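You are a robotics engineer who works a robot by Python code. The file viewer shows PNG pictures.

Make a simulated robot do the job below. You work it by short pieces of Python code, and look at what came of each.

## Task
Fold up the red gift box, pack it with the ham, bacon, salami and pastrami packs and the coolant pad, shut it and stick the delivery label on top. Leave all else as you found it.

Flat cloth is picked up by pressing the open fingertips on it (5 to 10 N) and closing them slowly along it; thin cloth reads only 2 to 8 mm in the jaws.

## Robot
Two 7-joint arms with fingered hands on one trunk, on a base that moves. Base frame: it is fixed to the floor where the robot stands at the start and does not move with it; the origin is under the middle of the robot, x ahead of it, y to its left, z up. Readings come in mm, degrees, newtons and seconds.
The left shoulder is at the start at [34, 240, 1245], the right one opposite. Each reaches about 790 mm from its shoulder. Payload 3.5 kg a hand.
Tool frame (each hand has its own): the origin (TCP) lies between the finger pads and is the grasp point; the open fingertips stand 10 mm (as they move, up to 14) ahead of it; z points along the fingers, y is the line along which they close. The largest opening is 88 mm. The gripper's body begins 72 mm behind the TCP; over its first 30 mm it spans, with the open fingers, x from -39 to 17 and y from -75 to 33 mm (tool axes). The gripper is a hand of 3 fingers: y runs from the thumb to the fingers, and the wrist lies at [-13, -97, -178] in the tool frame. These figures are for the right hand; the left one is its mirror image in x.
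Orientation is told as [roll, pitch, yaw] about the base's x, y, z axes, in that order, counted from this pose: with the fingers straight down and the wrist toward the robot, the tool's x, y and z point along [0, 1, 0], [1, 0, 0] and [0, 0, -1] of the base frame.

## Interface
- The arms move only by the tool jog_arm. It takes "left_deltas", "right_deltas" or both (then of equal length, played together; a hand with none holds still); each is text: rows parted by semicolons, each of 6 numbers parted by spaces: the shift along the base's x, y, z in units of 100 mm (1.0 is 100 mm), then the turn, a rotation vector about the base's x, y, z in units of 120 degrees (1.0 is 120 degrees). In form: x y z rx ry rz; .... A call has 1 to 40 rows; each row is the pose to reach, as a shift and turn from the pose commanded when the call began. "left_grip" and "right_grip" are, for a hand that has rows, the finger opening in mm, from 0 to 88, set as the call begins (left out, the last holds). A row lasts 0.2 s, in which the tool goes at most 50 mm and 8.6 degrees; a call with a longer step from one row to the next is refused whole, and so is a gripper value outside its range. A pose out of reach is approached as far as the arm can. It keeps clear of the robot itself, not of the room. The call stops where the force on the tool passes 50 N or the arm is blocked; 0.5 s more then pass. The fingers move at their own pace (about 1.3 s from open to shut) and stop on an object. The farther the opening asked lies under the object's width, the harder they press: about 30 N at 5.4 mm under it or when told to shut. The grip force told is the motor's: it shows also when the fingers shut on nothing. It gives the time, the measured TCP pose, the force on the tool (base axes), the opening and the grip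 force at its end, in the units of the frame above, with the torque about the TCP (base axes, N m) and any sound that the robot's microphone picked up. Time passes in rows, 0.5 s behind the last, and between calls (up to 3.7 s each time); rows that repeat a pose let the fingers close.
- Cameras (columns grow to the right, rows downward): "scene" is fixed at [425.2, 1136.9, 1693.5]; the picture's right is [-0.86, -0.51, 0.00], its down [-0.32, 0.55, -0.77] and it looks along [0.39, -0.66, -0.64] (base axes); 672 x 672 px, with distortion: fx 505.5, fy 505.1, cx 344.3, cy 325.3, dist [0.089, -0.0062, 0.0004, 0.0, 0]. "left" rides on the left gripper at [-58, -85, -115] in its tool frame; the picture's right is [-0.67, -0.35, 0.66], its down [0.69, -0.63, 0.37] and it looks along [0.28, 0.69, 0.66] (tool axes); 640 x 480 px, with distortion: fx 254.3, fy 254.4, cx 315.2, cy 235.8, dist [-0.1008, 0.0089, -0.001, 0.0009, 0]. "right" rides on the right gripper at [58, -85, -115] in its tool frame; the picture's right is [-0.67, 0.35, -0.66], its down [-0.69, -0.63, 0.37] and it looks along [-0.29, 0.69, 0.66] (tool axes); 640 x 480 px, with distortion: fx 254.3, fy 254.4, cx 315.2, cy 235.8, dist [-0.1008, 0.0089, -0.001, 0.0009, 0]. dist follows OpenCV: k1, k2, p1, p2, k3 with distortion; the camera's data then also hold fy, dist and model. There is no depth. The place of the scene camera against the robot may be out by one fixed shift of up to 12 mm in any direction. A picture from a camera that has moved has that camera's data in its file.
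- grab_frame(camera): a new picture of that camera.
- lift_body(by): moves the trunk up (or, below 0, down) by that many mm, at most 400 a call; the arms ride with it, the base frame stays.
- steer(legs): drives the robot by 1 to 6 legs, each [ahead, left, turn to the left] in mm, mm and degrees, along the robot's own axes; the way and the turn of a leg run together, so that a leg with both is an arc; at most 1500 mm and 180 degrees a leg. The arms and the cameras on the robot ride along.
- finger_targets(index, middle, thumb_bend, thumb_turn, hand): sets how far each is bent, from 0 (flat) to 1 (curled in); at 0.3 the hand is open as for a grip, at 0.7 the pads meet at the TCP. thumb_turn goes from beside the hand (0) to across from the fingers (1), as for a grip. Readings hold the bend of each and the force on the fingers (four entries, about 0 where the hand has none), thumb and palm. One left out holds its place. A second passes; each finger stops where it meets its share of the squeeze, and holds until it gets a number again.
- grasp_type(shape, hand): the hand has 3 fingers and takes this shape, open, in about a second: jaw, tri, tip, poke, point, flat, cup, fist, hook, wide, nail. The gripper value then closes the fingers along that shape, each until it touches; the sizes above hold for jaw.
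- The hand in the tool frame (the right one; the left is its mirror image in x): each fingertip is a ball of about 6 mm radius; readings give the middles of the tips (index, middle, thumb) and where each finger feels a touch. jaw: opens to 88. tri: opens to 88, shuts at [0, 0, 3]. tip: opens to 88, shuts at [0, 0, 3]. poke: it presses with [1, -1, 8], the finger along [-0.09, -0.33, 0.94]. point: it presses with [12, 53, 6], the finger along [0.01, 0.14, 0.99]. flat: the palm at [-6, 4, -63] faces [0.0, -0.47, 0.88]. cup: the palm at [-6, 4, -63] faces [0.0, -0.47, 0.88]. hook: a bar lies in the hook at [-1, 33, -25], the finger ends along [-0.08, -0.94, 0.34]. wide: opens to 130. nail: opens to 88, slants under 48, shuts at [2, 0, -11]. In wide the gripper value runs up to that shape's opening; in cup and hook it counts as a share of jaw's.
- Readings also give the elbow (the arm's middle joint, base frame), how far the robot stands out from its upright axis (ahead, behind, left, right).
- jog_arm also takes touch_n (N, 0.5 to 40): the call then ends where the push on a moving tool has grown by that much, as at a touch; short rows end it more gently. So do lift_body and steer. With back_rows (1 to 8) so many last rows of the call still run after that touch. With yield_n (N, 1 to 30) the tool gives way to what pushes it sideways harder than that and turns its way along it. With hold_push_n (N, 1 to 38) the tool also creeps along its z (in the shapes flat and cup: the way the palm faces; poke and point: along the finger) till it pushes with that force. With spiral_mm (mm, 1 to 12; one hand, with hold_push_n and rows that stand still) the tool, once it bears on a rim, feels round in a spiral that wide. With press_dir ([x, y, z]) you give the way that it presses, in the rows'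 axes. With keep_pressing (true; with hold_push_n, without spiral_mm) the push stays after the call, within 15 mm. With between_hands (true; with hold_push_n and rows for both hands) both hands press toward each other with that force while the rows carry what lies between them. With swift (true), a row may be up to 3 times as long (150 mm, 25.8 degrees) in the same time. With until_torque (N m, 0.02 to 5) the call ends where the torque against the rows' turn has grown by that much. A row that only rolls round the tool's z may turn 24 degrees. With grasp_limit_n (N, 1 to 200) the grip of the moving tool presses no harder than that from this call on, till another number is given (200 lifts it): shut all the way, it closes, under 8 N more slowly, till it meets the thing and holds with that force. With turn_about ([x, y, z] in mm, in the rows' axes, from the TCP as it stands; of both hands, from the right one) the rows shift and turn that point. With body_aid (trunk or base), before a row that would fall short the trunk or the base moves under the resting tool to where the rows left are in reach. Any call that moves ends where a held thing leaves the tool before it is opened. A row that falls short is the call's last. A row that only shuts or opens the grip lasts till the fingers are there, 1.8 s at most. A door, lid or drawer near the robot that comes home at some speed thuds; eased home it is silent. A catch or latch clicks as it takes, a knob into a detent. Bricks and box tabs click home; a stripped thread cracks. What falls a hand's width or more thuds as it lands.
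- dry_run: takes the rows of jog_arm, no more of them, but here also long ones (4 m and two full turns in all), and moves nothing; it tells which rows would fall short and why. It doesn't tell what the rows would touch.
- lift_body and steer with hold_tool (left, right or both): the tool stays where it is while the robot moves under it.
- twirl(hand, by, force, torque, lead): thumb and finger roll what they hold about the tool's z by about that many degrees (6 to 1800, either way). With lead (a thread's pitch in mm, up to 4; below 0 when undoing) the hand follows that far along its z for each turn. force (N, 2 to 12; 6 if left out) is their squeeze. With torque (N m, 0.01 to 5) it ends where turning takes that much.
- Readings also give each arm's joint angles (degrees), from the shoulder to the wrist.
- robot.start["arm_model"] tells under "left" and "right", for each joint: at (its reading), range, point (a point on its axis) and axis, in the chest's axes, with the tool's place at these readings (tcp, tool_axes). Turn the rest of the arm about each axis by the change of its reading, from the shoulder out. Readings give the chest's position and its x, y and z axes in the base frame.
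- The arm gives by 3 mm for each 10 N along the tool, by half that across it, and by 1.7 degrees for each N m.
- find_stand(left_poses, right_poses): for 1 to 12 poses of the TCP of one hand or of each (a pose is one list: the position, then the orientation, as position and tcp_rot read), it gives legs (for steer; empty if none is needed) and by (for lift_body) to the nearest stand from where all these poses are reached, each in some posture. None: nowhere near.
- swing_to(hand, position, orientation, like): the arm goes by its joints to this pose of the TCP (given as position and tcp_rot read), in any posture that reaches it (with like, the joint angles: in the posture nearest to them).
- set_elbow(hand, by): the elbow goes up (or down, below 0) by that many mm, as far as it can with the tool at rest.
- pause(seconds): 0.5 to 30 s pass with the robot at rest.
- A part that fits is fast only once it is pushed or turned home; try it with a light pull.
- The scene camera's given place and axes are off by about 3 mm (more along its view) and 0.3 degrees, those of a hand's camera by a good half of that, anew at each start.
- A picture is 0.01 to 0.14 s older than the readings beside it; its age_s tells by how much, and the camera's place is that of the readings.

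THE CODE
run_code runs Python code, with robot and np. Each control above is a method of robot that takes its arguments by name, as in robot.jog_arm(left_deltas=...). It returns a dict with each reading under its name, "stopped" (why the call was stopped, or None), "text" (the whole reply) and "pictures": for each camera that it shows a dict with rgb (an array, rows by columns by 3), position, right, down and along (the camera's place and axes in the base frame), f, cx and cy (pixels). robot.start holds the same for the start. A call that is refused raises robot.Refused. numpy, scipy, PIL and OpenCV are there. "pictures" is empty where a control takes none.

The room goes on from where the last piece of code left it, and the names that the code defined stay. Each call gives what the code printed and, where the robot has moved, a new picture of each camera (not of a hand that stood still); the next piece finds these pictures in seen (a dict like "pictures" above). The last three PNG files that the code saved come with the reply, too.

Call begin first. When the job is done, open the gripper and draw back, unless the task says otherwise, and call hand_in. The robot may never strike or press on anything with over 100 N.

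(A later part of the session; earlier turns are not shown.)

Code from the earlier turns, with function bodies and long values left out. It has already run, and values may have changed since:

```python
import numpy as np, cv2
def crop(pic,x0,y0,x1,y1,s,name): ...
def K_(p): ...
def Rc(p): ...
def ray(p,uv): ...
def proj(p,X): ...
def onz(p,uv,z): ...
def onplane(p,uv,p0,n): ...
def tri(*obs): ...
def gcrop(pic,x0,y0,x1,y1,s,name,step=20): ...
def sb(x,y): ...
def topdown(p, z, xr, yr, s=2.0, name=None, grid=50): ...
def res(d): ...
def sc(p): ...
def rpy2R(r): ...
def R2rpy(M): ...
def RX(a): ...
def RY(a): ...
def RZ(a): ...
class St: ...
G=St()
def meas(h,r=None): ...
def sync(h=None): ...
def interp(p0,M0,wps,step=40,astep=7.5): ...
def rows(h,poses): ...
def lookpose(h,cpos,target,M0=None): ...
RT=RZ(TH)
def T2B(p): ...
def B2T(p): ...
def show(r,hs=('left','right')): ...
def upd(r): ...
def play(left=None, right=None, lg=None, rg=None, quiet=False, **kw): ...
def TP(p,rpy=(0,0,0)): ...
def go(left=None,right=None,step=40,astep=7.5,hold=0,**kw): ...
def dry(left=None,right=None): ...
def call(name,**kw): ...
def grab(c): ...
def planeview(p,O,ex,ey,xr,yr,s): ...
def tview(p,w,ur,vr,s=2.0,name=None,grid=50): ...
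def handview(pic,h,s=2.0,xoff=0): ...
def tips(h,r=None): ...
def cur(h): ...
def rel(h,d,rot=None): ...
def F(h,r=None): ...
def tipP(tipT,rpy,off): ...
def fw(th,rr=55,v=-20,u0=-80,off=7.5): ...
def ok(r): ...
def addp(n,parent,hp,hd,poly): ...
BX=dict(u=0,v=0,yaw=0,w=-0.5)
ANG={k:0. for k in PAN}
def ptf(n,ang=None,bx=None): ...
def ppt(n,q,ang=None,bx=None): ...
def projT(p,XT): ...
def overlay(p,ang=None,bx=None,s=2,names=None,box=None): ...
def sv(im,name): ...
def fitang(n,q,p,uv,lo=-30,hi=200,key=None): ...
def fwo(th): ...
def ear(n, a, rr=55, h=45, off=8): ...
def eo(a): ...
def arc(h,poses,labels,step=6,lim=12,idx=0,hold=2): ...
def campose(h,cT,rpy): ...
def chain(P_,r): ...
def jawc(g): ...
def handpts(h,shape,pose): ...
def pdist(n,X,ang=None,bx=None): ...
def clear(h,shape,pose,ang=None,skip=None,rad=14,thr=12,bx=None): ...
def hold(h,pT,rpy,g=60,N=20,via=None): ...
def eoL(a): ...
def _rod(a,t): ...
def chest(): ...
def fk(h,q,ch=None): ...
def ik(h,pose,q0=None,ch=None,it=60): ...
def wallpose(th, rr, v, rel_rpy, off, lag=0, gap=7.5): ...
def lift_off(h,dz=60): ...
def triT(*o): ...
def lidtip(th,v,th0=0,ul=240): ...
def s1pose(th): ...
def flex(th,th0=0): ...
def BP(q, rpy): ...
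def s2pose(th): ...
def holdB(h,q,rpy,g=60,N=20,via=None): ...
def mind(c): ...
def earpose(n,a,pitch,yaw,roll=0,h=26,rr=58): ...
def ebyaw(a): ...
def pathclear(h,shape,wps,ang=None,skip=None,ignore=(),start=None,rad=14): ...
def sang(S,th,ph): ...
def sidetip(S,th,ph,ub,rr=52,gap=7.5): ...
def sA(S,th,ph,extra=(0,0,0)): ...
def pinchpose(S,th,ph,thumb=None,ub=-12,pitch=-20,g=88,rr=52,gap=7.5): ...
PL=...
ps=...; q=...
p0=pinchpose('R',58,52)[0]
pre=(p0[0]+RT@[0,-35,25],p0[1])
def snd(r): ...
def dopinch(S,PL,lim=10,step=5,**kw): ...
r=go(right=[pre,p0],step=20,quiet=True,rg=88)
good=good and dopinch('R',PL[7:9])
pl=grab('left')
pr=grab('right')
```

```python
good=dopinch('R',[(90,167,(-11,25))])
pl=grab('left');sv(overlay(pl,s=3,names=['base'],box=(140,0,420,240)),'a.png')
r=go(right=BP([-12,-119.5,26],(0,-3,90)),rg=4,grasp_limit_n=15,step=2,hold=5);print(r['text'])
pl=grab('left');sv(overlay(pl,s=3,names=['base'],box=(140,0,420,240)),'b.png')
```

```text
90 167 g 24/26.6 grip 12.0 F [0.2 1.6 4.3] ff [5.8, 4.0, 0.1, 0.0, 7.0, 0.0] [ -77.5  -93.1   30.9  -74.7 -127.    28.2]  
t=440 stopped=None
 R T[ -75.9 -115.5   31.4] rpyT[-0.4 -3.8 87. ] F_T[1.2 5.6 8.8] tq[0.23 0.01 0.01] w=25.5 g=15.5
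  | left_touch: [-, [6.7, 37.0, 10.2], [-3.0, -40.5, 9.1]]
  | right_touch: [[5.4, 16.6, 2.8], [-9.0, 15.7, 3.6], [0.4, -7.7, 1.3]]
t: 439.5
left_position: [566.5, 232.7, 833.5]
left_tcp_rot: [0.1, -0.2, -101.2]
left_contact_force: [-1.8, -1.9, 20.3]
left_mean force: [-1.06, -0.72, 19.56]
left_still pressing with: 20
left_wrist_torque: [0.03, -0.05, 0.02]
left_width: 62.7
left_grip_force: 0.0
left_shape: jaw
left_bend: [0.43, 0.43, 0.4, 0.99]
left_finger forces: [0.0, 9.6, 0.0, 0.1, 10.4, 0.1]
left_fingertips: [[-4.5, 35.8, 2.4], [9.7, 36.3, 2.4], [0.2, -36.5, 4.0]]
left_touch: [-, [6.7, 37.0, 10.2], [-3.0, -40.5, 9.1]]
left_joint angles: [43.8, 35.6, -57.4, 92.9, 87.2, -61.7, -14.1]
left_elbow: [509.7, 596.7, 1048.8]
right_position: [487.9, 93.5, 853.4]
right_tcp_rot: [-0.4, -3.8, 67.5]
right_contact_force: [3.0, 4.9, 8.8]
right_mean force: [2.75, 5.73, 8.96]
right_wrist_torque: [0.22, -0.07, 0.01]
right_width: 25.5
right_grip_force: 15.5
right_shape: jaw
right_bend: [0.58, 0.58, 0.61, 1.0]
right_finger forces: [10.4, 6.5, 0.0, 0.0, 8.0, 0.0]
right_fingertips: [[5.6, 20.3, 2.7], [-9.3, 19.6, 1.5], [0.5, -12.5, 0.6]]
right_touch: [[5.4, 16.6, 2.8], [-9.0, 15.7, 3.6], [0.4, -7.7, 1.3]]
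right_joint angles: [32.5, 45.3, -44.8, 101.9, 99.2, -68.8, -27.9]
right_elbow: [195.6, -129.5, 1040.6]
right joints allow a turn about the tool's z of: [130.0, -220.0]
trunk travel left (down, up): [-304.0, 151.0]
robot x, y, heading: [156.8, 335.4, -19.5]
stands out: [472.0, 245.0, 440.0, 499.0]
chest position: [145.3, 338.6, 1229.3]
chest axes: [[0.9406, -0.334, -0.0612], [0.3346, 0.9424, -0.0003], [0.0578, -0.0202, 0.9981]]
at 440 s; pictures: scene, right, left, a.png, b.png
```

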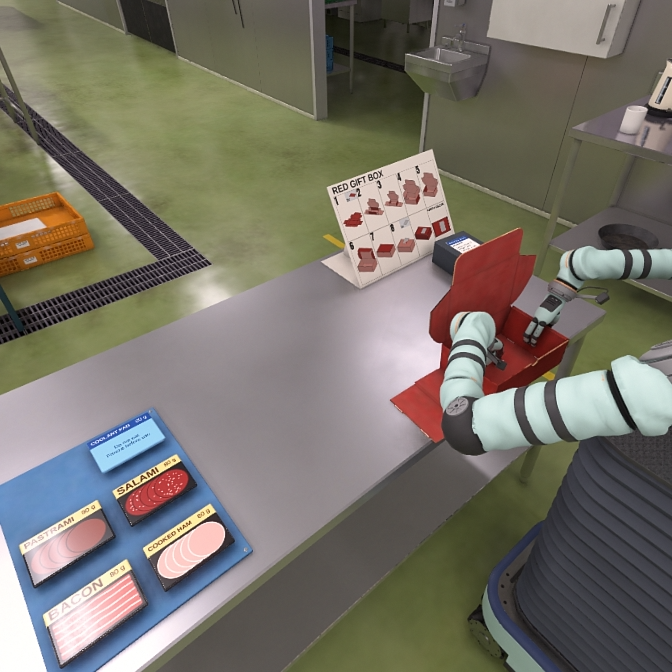

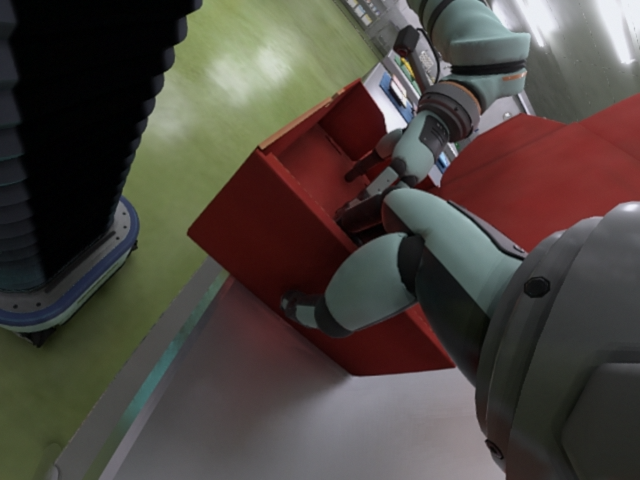

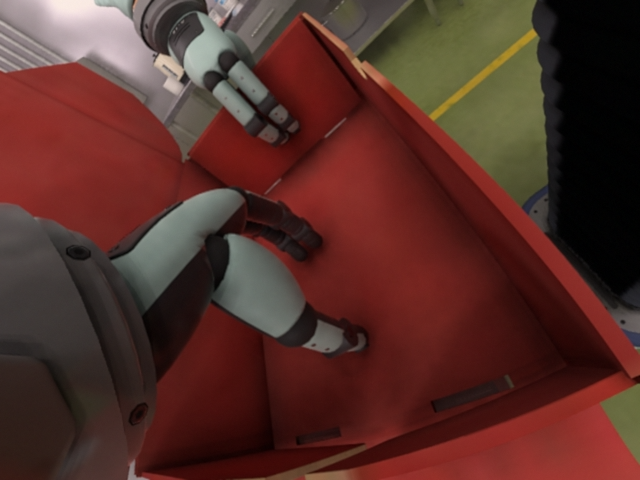

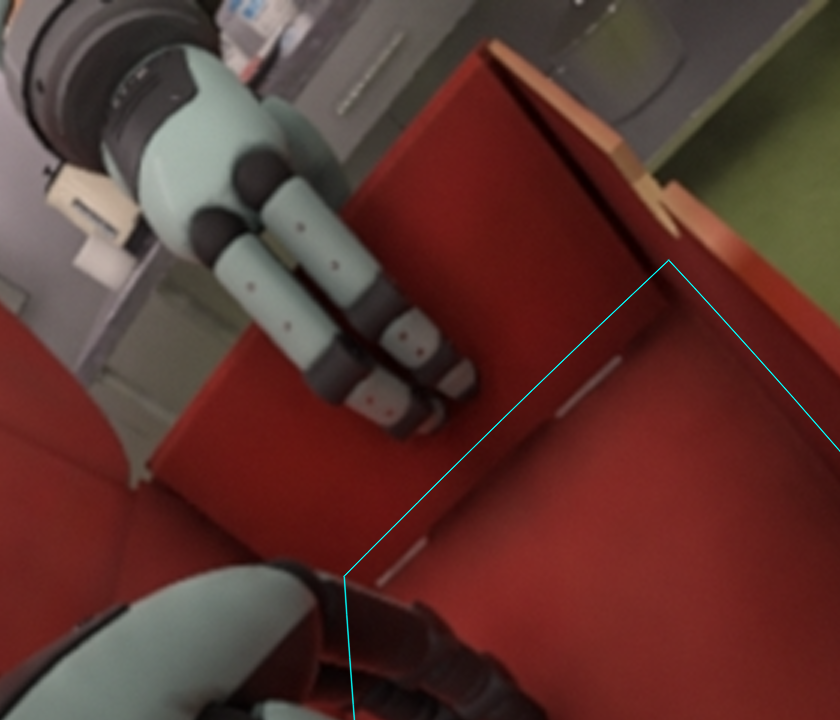

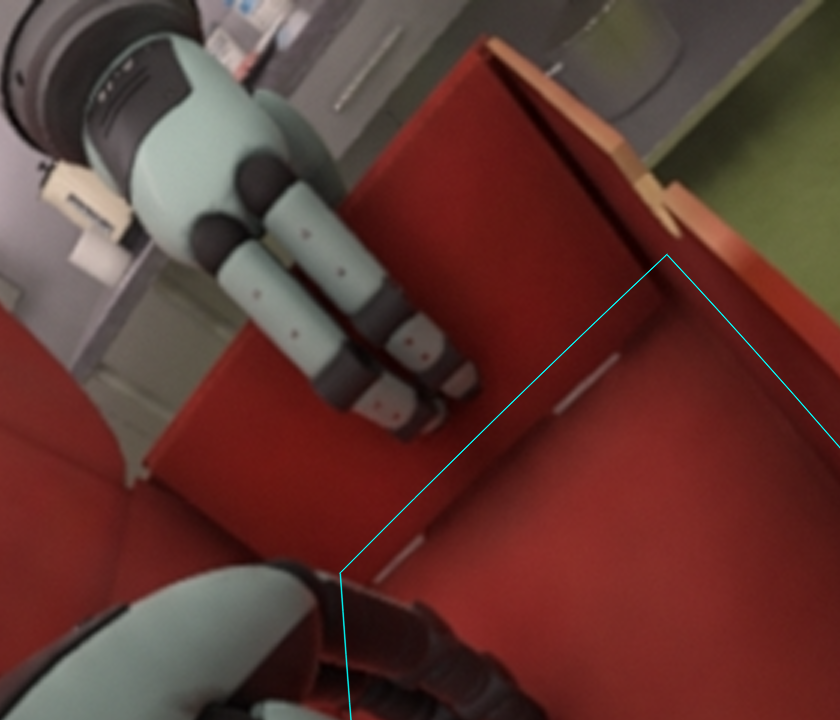

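```python
r=go(right=BP([-12,-114.5,32],(0,-4,90)),step=3,hold=3);print(r['right_finger forces'],r['right_mean force'])
r=go(right=G.cmd['right'],rg=0,grasp_limit_n=25,hold=6);print(r['right_finger forces'],r['right_mean force'],snd(r),tips('right'))
pl=grab('left');sv(overlay(pl,s=3,names=['base'],box=(140,0,420,240)),'b.png')
```

```text
t=441 stopped=None
 R T[ -74.2 -113.2   32.7] rpyT[-0.  -4.2 86.7] F_T[ 0.  -0.6  0.4] tq[ 0.05 -0.03  0.03] w=22.8 g=14.9
  | left_touch: [-, [7.3, 36.3, 10.0], [-2.8, -41.2, 9.2]]
  | right_touch: [[5.3, 12.6, 2.6], [-8.9, 13.0, 4.4], [0.4, -10.7, 2.5]]
[6.6, 4.9, 0.0, 0.1, 11.1, 0.0] [0.18, 0.44, -0.22]
t=443 stopped=None
 R T[ -74.6 -113.2   32.1] rpyT[-0.  -4.2 86.7] F_T[ 0.1 -3.4  0.2] tq[ 0.04 -0.02  0.01] w=18.1 g=24.8
  | left_touch: [-, [7.1, 36.1, 10.5], [-2.5, -40.9, 9.1]]
  | right_touch: [[4.3, 12.0, 2.4], [-9.1, 12.3, 2.8], [-0.7, -9.6, 1.3]]
[12.0, 6.6, 0.1, 0.1, 21.7, 0.0] [-0.94, -1.07, 0.27] [] [[ -78.1  -98.2   31.3]
 [ -64.6  -98.4   31.9]
 [ -73.2 -126.7   28.7]]
at 443 s; pictures: scene, right, left, b.png
```

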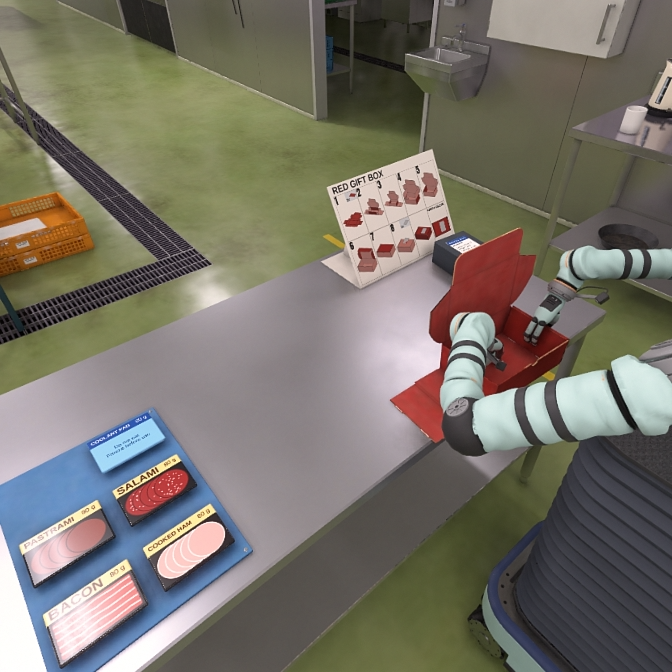

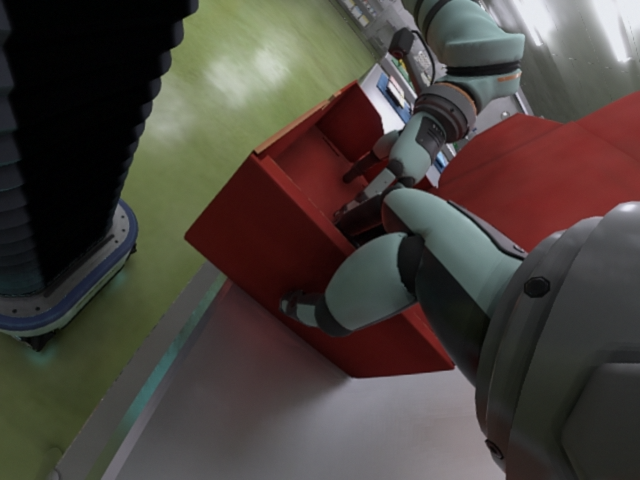

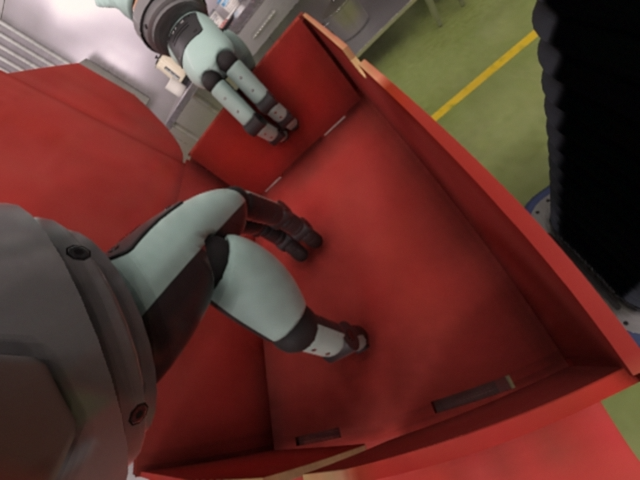

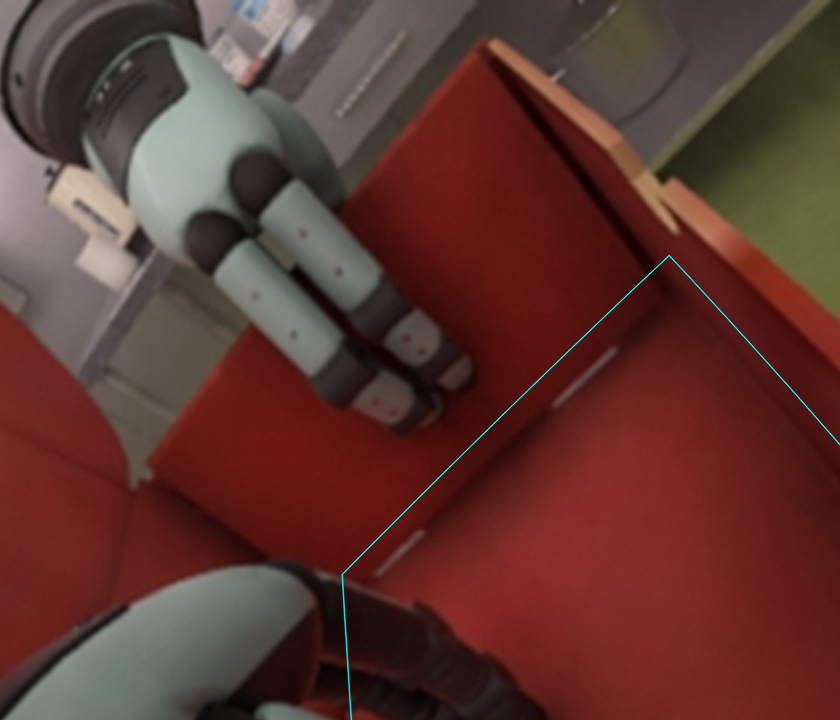

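```python
r=go(right=BP([-12,-117,32.5],(0,-3,90)),rg=0,grasp_limit_n=40,step=1,hold=6);print(r['right_finger forces'],r['right_mean force'],snd(r),tips('right'))
pl=grab('left');sv(overlay(pl,s=3,names=['base'],box=(140,0,420,240)),'b.png')
```

```text
t=446 stopped=None
 R T[ -75.  -116.3   32. ] rpyT[-0.1 -3.2 86.7] F_T[-1.8 -3.   0.4] tq[0.03 0.02 0.04] w=15.7 g=30.4
  | left_touch: [-, [6.7, 35.8, 10.0], [-2.5, -40.6, 8.4]]
  | right_touch: [[3.1, 8.3, 2.1], [-7.7, 8.2, 1.0], [0.7, -6.6, 1.2]]
[12.4, 5.9, 0.0, 0.0, 21.7, 0.1] [-2.33, -1.46, -0.03] [] [[ -77.  -105.2   31.3]
 [ -66.5 -104.1   30.8]
 [ -75.2 -126.7   30.1]]
at 446 s; pictures: scene, b.png
```

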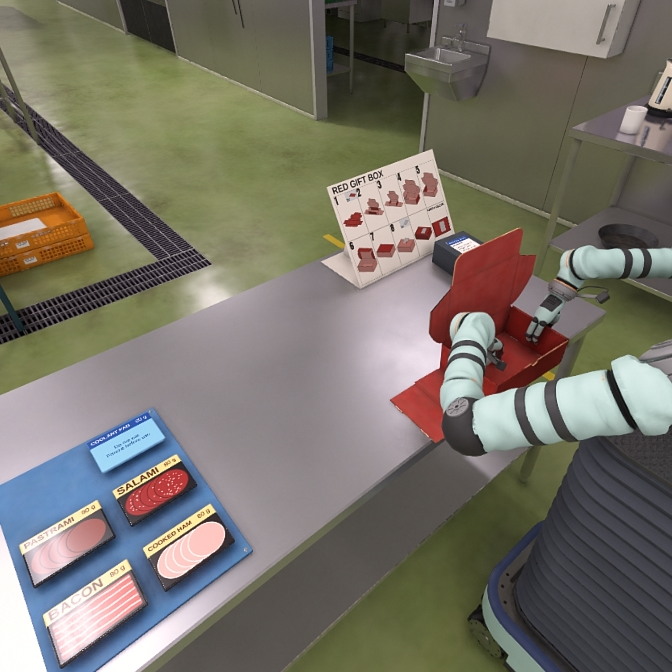

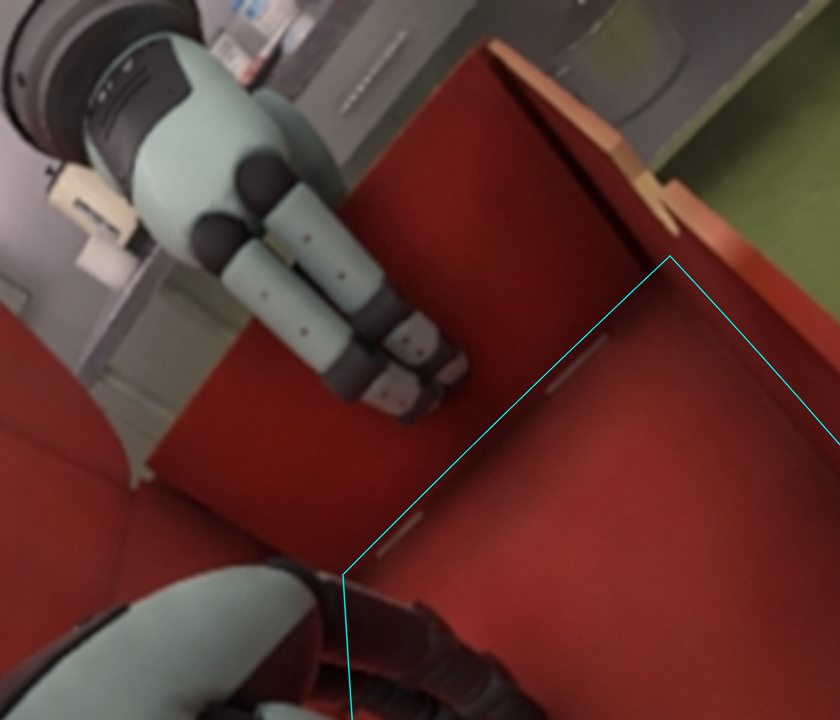

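```python
r=go(right=BP([-12,-119.5,32.5],(0,-2,90)),rg=0,grasp_limit_n=40,step=1,hold=6);print(r['right_finger forces'],r['right_mean force'],snd(r),tips('right'))
pl=grab('left');sv(overlay(pl,s=3,names=['base'],box=(140,0,420,240)),'b.png')
```

```text
t=448 stopped=None
 R T[ -74.6 -118.7   31.9] rpyT[-0.1 -2.3 86.6] F_T[ 0.1 -2.8  0. ] tq[0.02 0.03 0.01] w=9.8 g=30.1
  | left_touch: [[-8.2, 39.8, 11.0], [6.5, 35.5, 9.8], [-2.7, -40.3, 9.9]]
  | right_touch: [[4.2, 5.2, 1.1], [-10.0, 4.6, 2.9], [-1.4, -4.2, 1.3]]
[12.8, 8.2, 0.0, 0.0, 23.9, 0.0] [-0.6, -2.62, 0.12] [] [[ -78.1 -110.5   31.5]
 [ -63.6 -110.    30.8]
 [ -73.5 -125.7   30.5]]
at 448 s; pictures: scene, right, b.png
```

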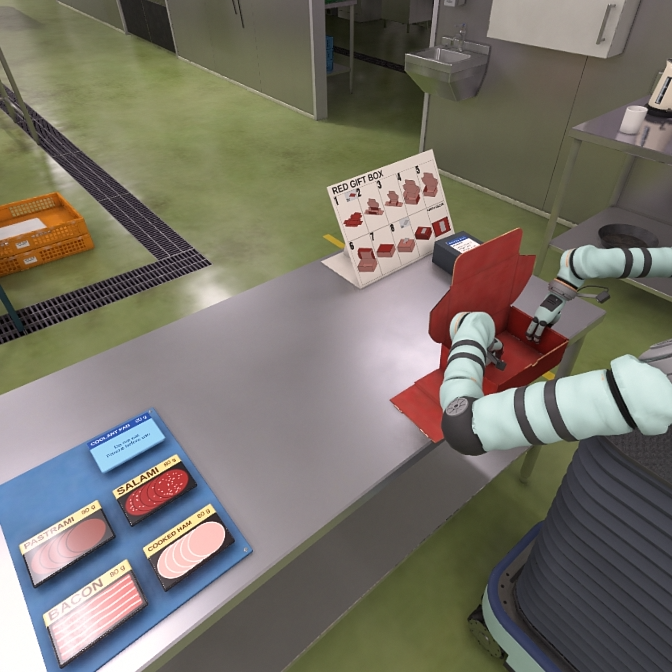

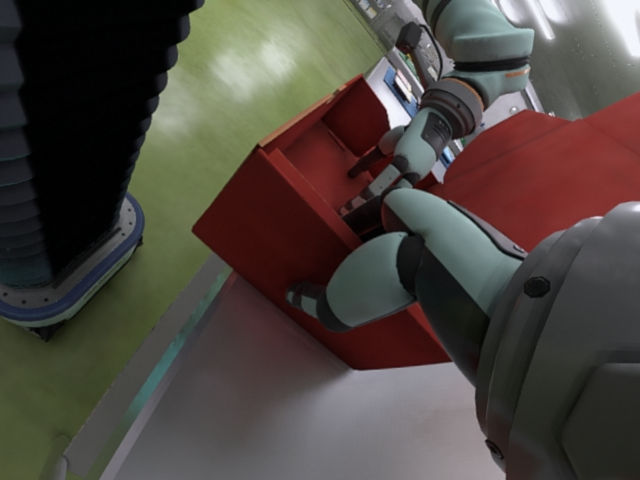

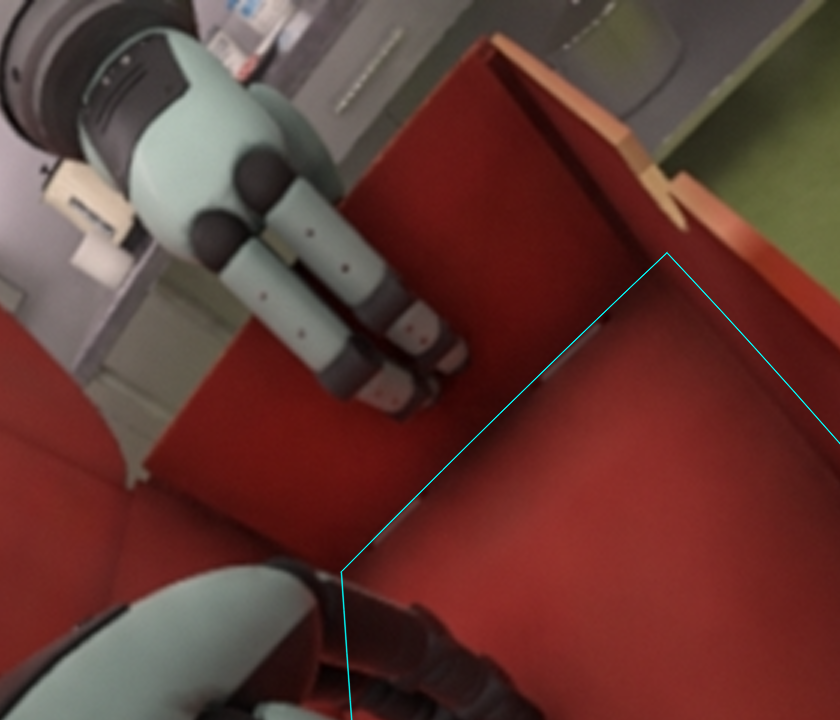

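```python
r=go(right=BP([-12,-121.5,32.5],(0,-2,90)),rg=0,step=1,hold=5);print(r['right_finger forces'],r['right_mean force'],snd(r),tips('right'))
r=go(right=BP([-12,-121.5,29],(0,-2,90)),step=1,hold=5);print(r['right_finger forces'],r['right_mean force'],snd(r),tips('right'))
pl=grab('left');gcrop(pl,220,60,380,220,6,'b.png');print([k for k in r])
```

```text
t=450 stopped=None
 R T[ -74.9 -119.1   31.8] rpyT[ 0.2 -2.  86.6] F_T[-2.9  2.4 -0.7] tq[-0.02 -0.01  0.03] w=10.5 g=30.1
  | left_touch: [-, [6.9, 36.9, 9.9], [-3.2, -41.5, 8.8]]
  | right_touch: [[3.1, 5.7, 0.6], [-8.0, 5.5, -0.1], [-0.8, -4.0, 1.3]]
[14.7, 10.9, 0.0, 0.0, 23.3, 0.1] [0.58, 1.92, 0.07] [] [[ -77.2 -111.    30.8]
 [ -66.2 -110.7   31.1]
 [ -73.7 -126.1   30.5]]
t=452 stopped=None
 R T[ -73.3 -119.8   30.7] rpyT[ 0.  -2.1 86.6] F_T[1.8 1.7 4.2] tq[0.01 0.   0.02] w=9.6 g=29.7
  | left_touch: [-, [6.5, 36.7, 10.4], [-2.8, -40.9, 9.1]]
  | right_touch: [[5.8, 6.2, 1.8], [-9.3, 5.8, 1.1], [-0.1, -4.7, 1.3]]
[12.9, 13.2, 0.0, 0.0, 24.5, 0.0] [1.73, 1.54, 4.42] [] [[ -79.1 -110.1   28.1]
 [ -63.6 -111.9   30.5]
 [ -73.3 -127.2   29. ]]
['stopped', 'text', 't', 'left_position', 'left_tcp_rot', 'left_contact_force', 'left_mean force', 'left_still pressing with', 'left_wrist_torque', 'left_width', 'left_grip_force', 'left_shape', 'left_bend', 'left_finger forces', 'left_fingertips', 'left_touch', 'left_joint angles', 'left_elbow', 'right_position', 'right_tcp_rot', 'right_contact_force', 'right_mean force', 'right_wrist_torque', 'right_width', 'right_grip_force', 'right_shape', 'right_bend', 'right_finger forces', 'right_fingertips', 'right_touch', 'right_joint angles', 'right_elbow', "right joints allow a turn about the tool's z of", 'trunk travel left (down, up)', 'robot x, y, heading', 'stands out',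 'chest position', 'chest axes', 'pictures']
at 452 s; pictures: scene, b.png
```

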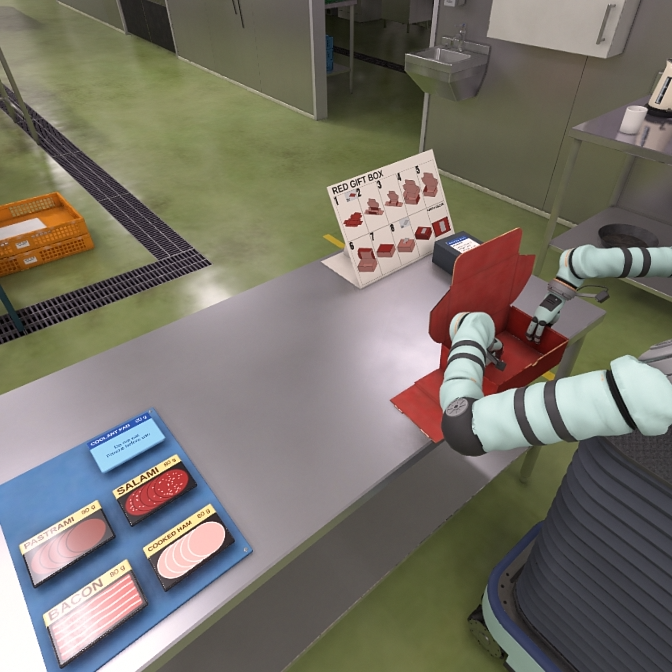

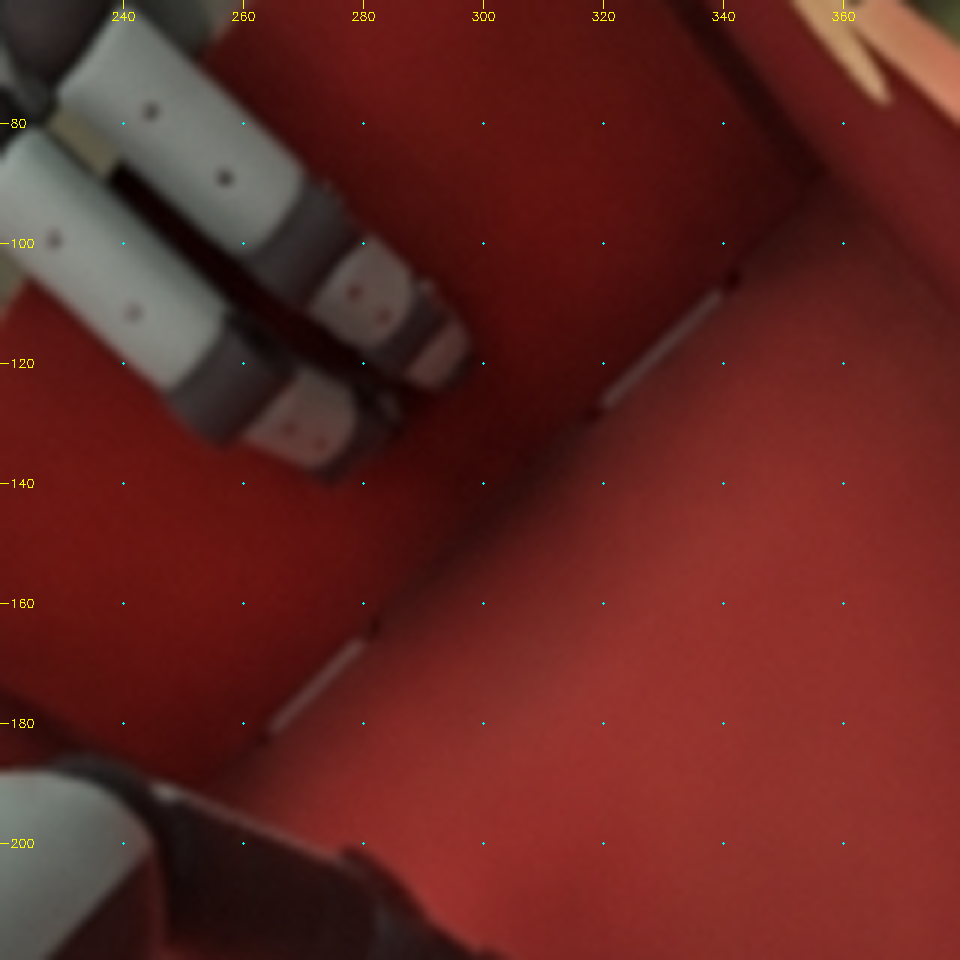

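```python
r=go(right=BP([-12,-120,31],(0,-2,90)),rg=28,step=2,hold=5);print(r['right_finger forces'],r['right_mean force'],snd(r),tips('right'),r.get('right_touch'))
pl=grab('left');gcrop(pl,220,60,380,220,6,'b.png')
```

```text
t=454 stopped=None
 R T[ -74.9 -119.1   31.2] rpyT[ 0.1 -2.1 86.6] F_T[ 0.1  0.3 -0.1] tq[0.01 0.   0.01] w=27.1 g=0.0
  | left_touch: [-, [7.0, 35.5, 10.0], [-3.1, -40.6, 9.2]]
  | heard: click, click
[0.0, 0.0, 0.1, 0.0, 0.1, 0.0] [-0.22, 0.01, 0.25] ['heard: click, click'] [[ -79.4  -98.6   29. ]
 [ -64.5 -100.6   29. ]
 [ -75.1 -140.1   27.4]] None
at 454 s; pictures: scene, right, b.png
```

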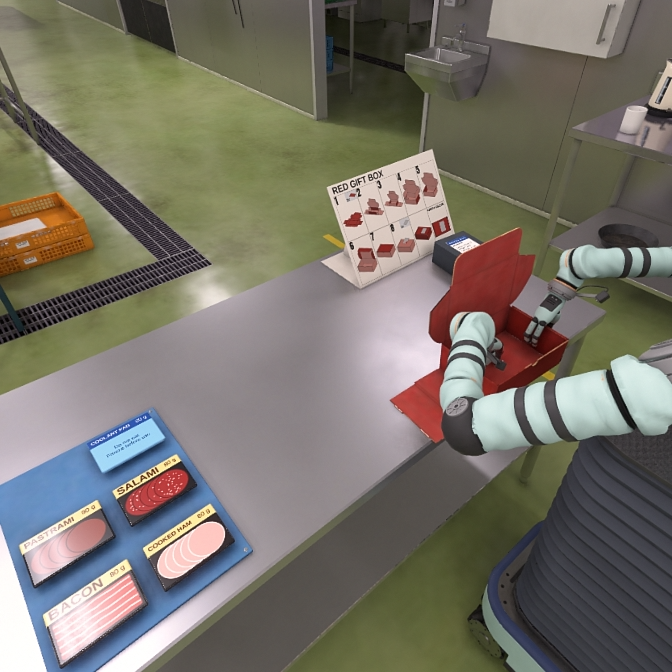

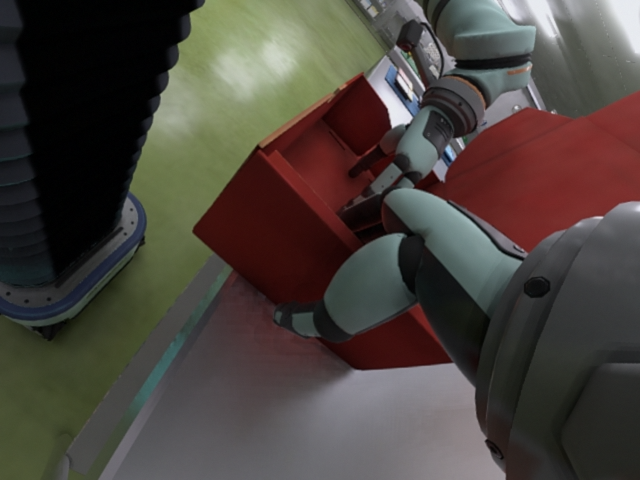

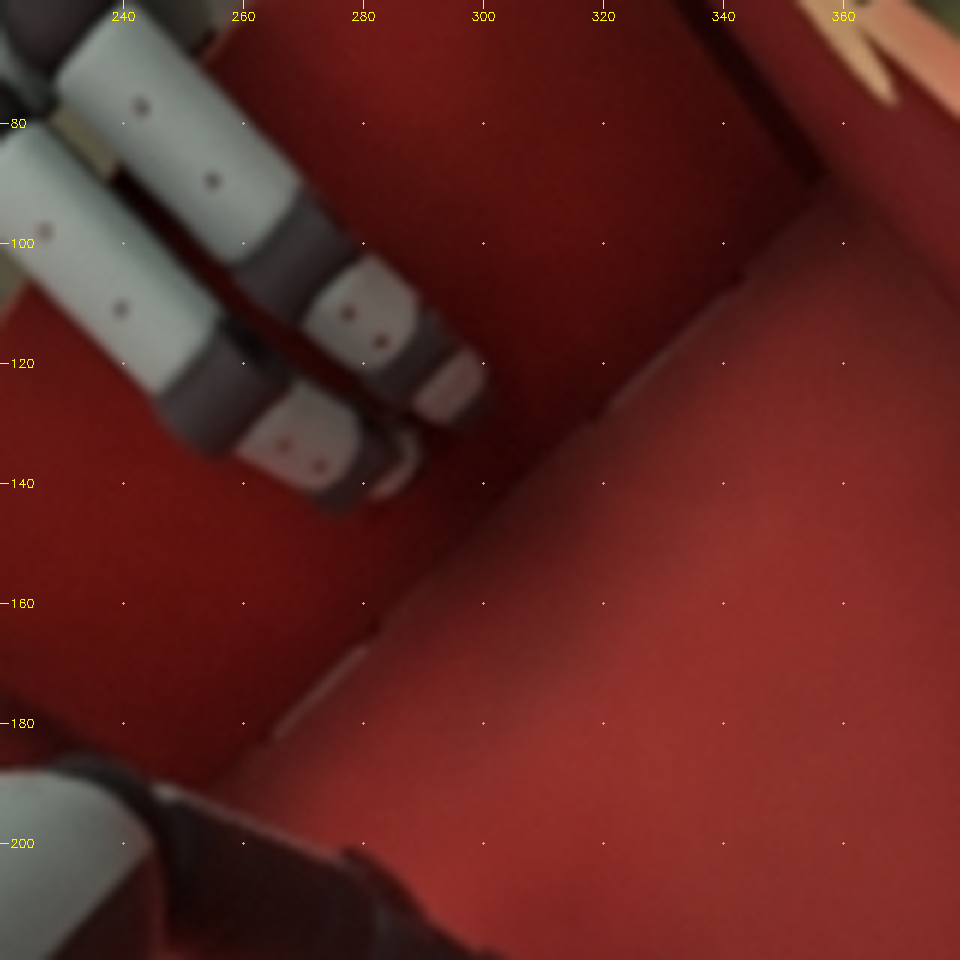

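```python
ANG.update(sideR=90,spR=90,inR=90,ebR=90,efR=90)
lift_off('left',130)
r=go(left=TP([-80,260,190],(0,0,-55)),quiet=True)
r=go(right=BP([-12,-120.5,32],(0,-2,90)),rg=0,grasp_limit_n=25,hold=3)
w=[]
for y in (-2,0,2,4):
    BX['yaw']=y;w.append(BP([-12,-120.5,33],(0,-2,90)))
r=go(right=w,step=2,astep=1,hold=3)
r=go(right=G.cmd['right'],rg=36,hold=2,quiet=True)
r=go(right=rel('right',[0,0,90]),step=20,quiet=True)
pl=grab('left');tview(pl,1,(-190,100),(-60,320),3,'a.png');sv(overlay(pl),'b.png')
```

```text
t=460 stopped=None
 R T[ -74.8 -118.8   31.7] rpyT[ 0.1 -2.  86.6] F_T[-0.   0.1  0.4] tq[0.03 0.03 0.04] w=6.5 g=25.0
  | right_touch: [[3.9, 5.5, 3.4], [-8.3, 6.0, 2.0], [0.0, -3.6, 2.2]]
t=463 stopped=None
 R T[ -59.4 -119.5   34.1] rpyT[ 0.  -2.1 94. ] F_T[ 1.2 -0.7  0.2] tq[ 0.02  0.03 -0.02] w=5.8 g=24.6
  | right_touch: [[4.7, 6.1, 2.4], [-10.4, 5.1, 2.1], [0.5, -4.1, 1.5]]
at 466 s; pictures: scene, right, left, a.png, b.png
```

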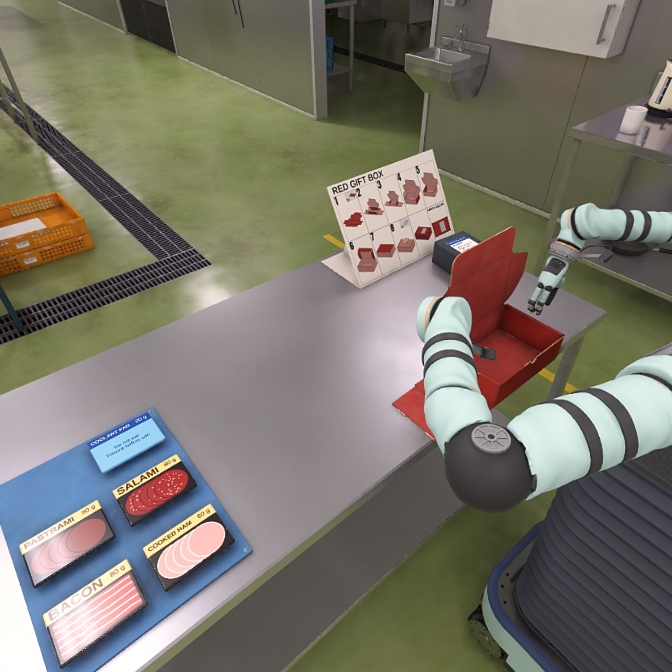

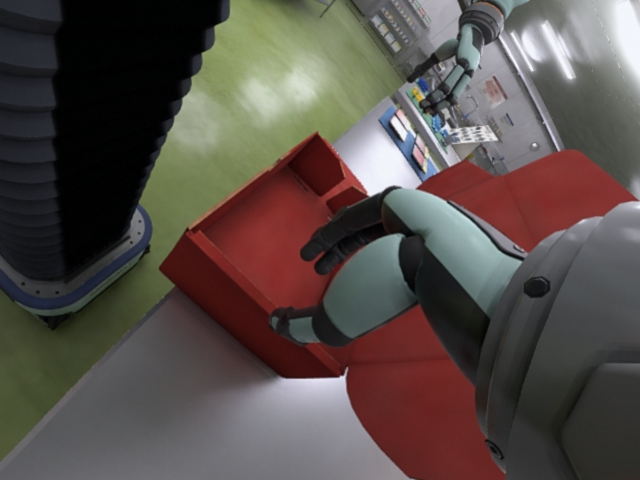

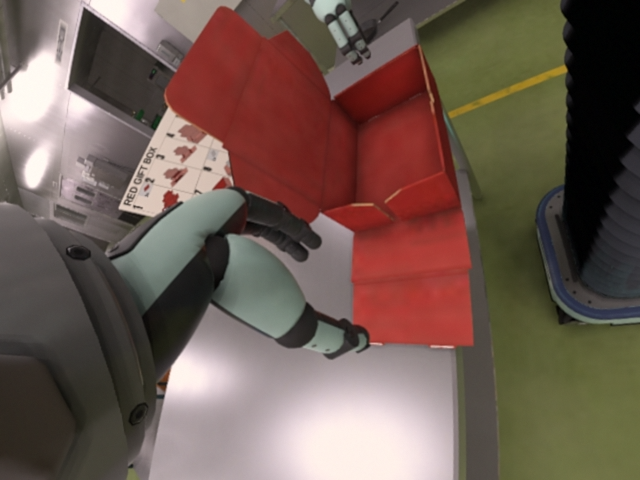

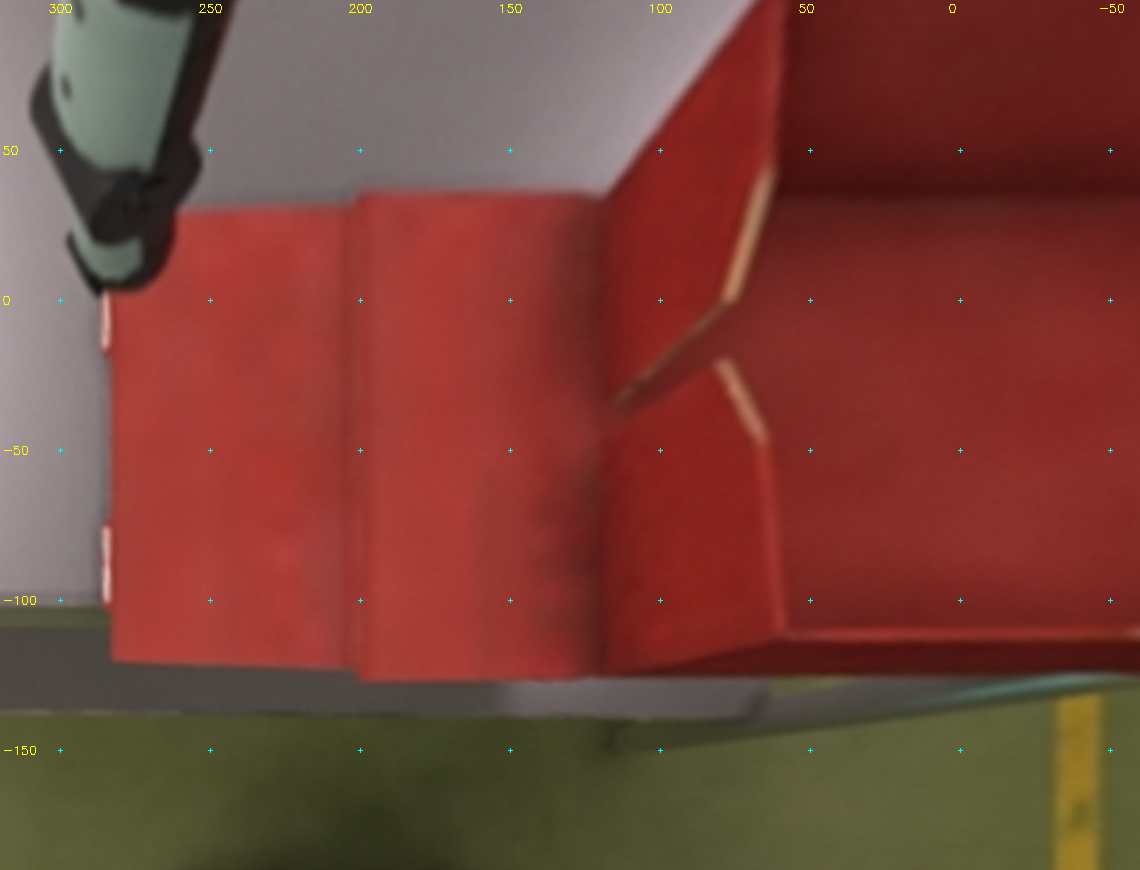

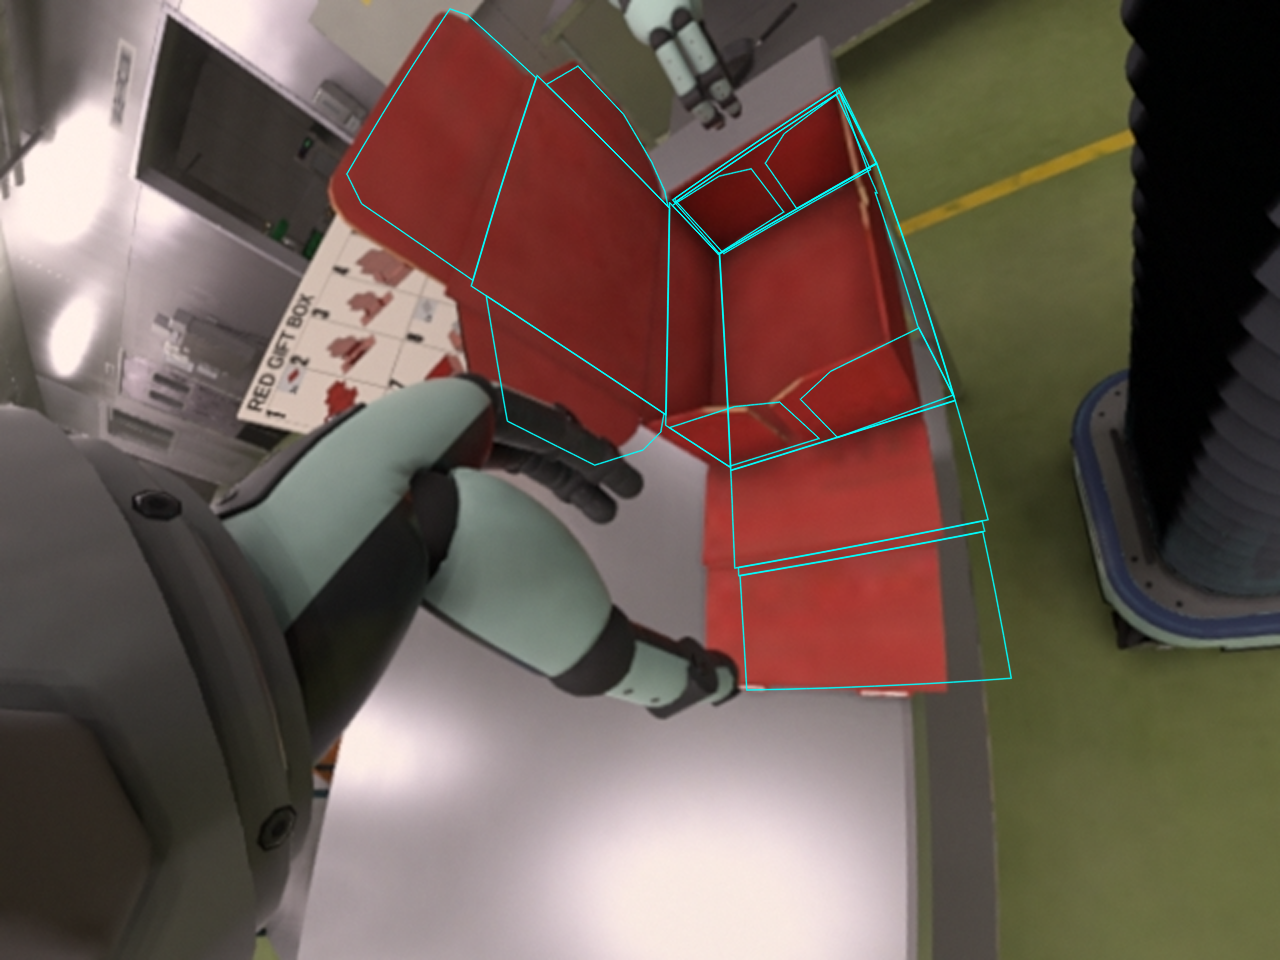

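```python
BX.update(u=-45.5,v=-1.5,yaw=0.2)
Mp=RY(14)@rpy2R((0,0,87))
w=[BP([-30,0,130],(0,0,87)),BP([-30,0,40],(0,0,87)),BP([-52,0,21],Mp)]
c=pathclear('right',84,w,ignore=('base','table'));print(c)
r=go(right=w,rg=84,step=25,quiet=True);print(tips('right'))
r=go(right=BP([-69-17,0,21],Mp),step=4,touch_n=4,hold=2)
r=go(right=rel('right',[25,0,12]),step=10,quiet=True)
pl=grab('left');tview(pl,1,(-190,100),(-60,320),3,'a.png')
```

```text
(16, 'front', (0, -48, 1), 13)
[[-99.4  42.6  18.6]
 [-86.3  45.8  15.1]
 [-98.  -49.6  20. ]]
t=472 stopped=None
 R T[-131.6   -0.8   21.7] rpyT[14.   0.6 87.4] F_T[ 0.3  0.3 -0.1] tq[ 0.02 -0.02  0.02] w=81.2 g=0.1
at 473 s; pictures: scene, right, a.png
```

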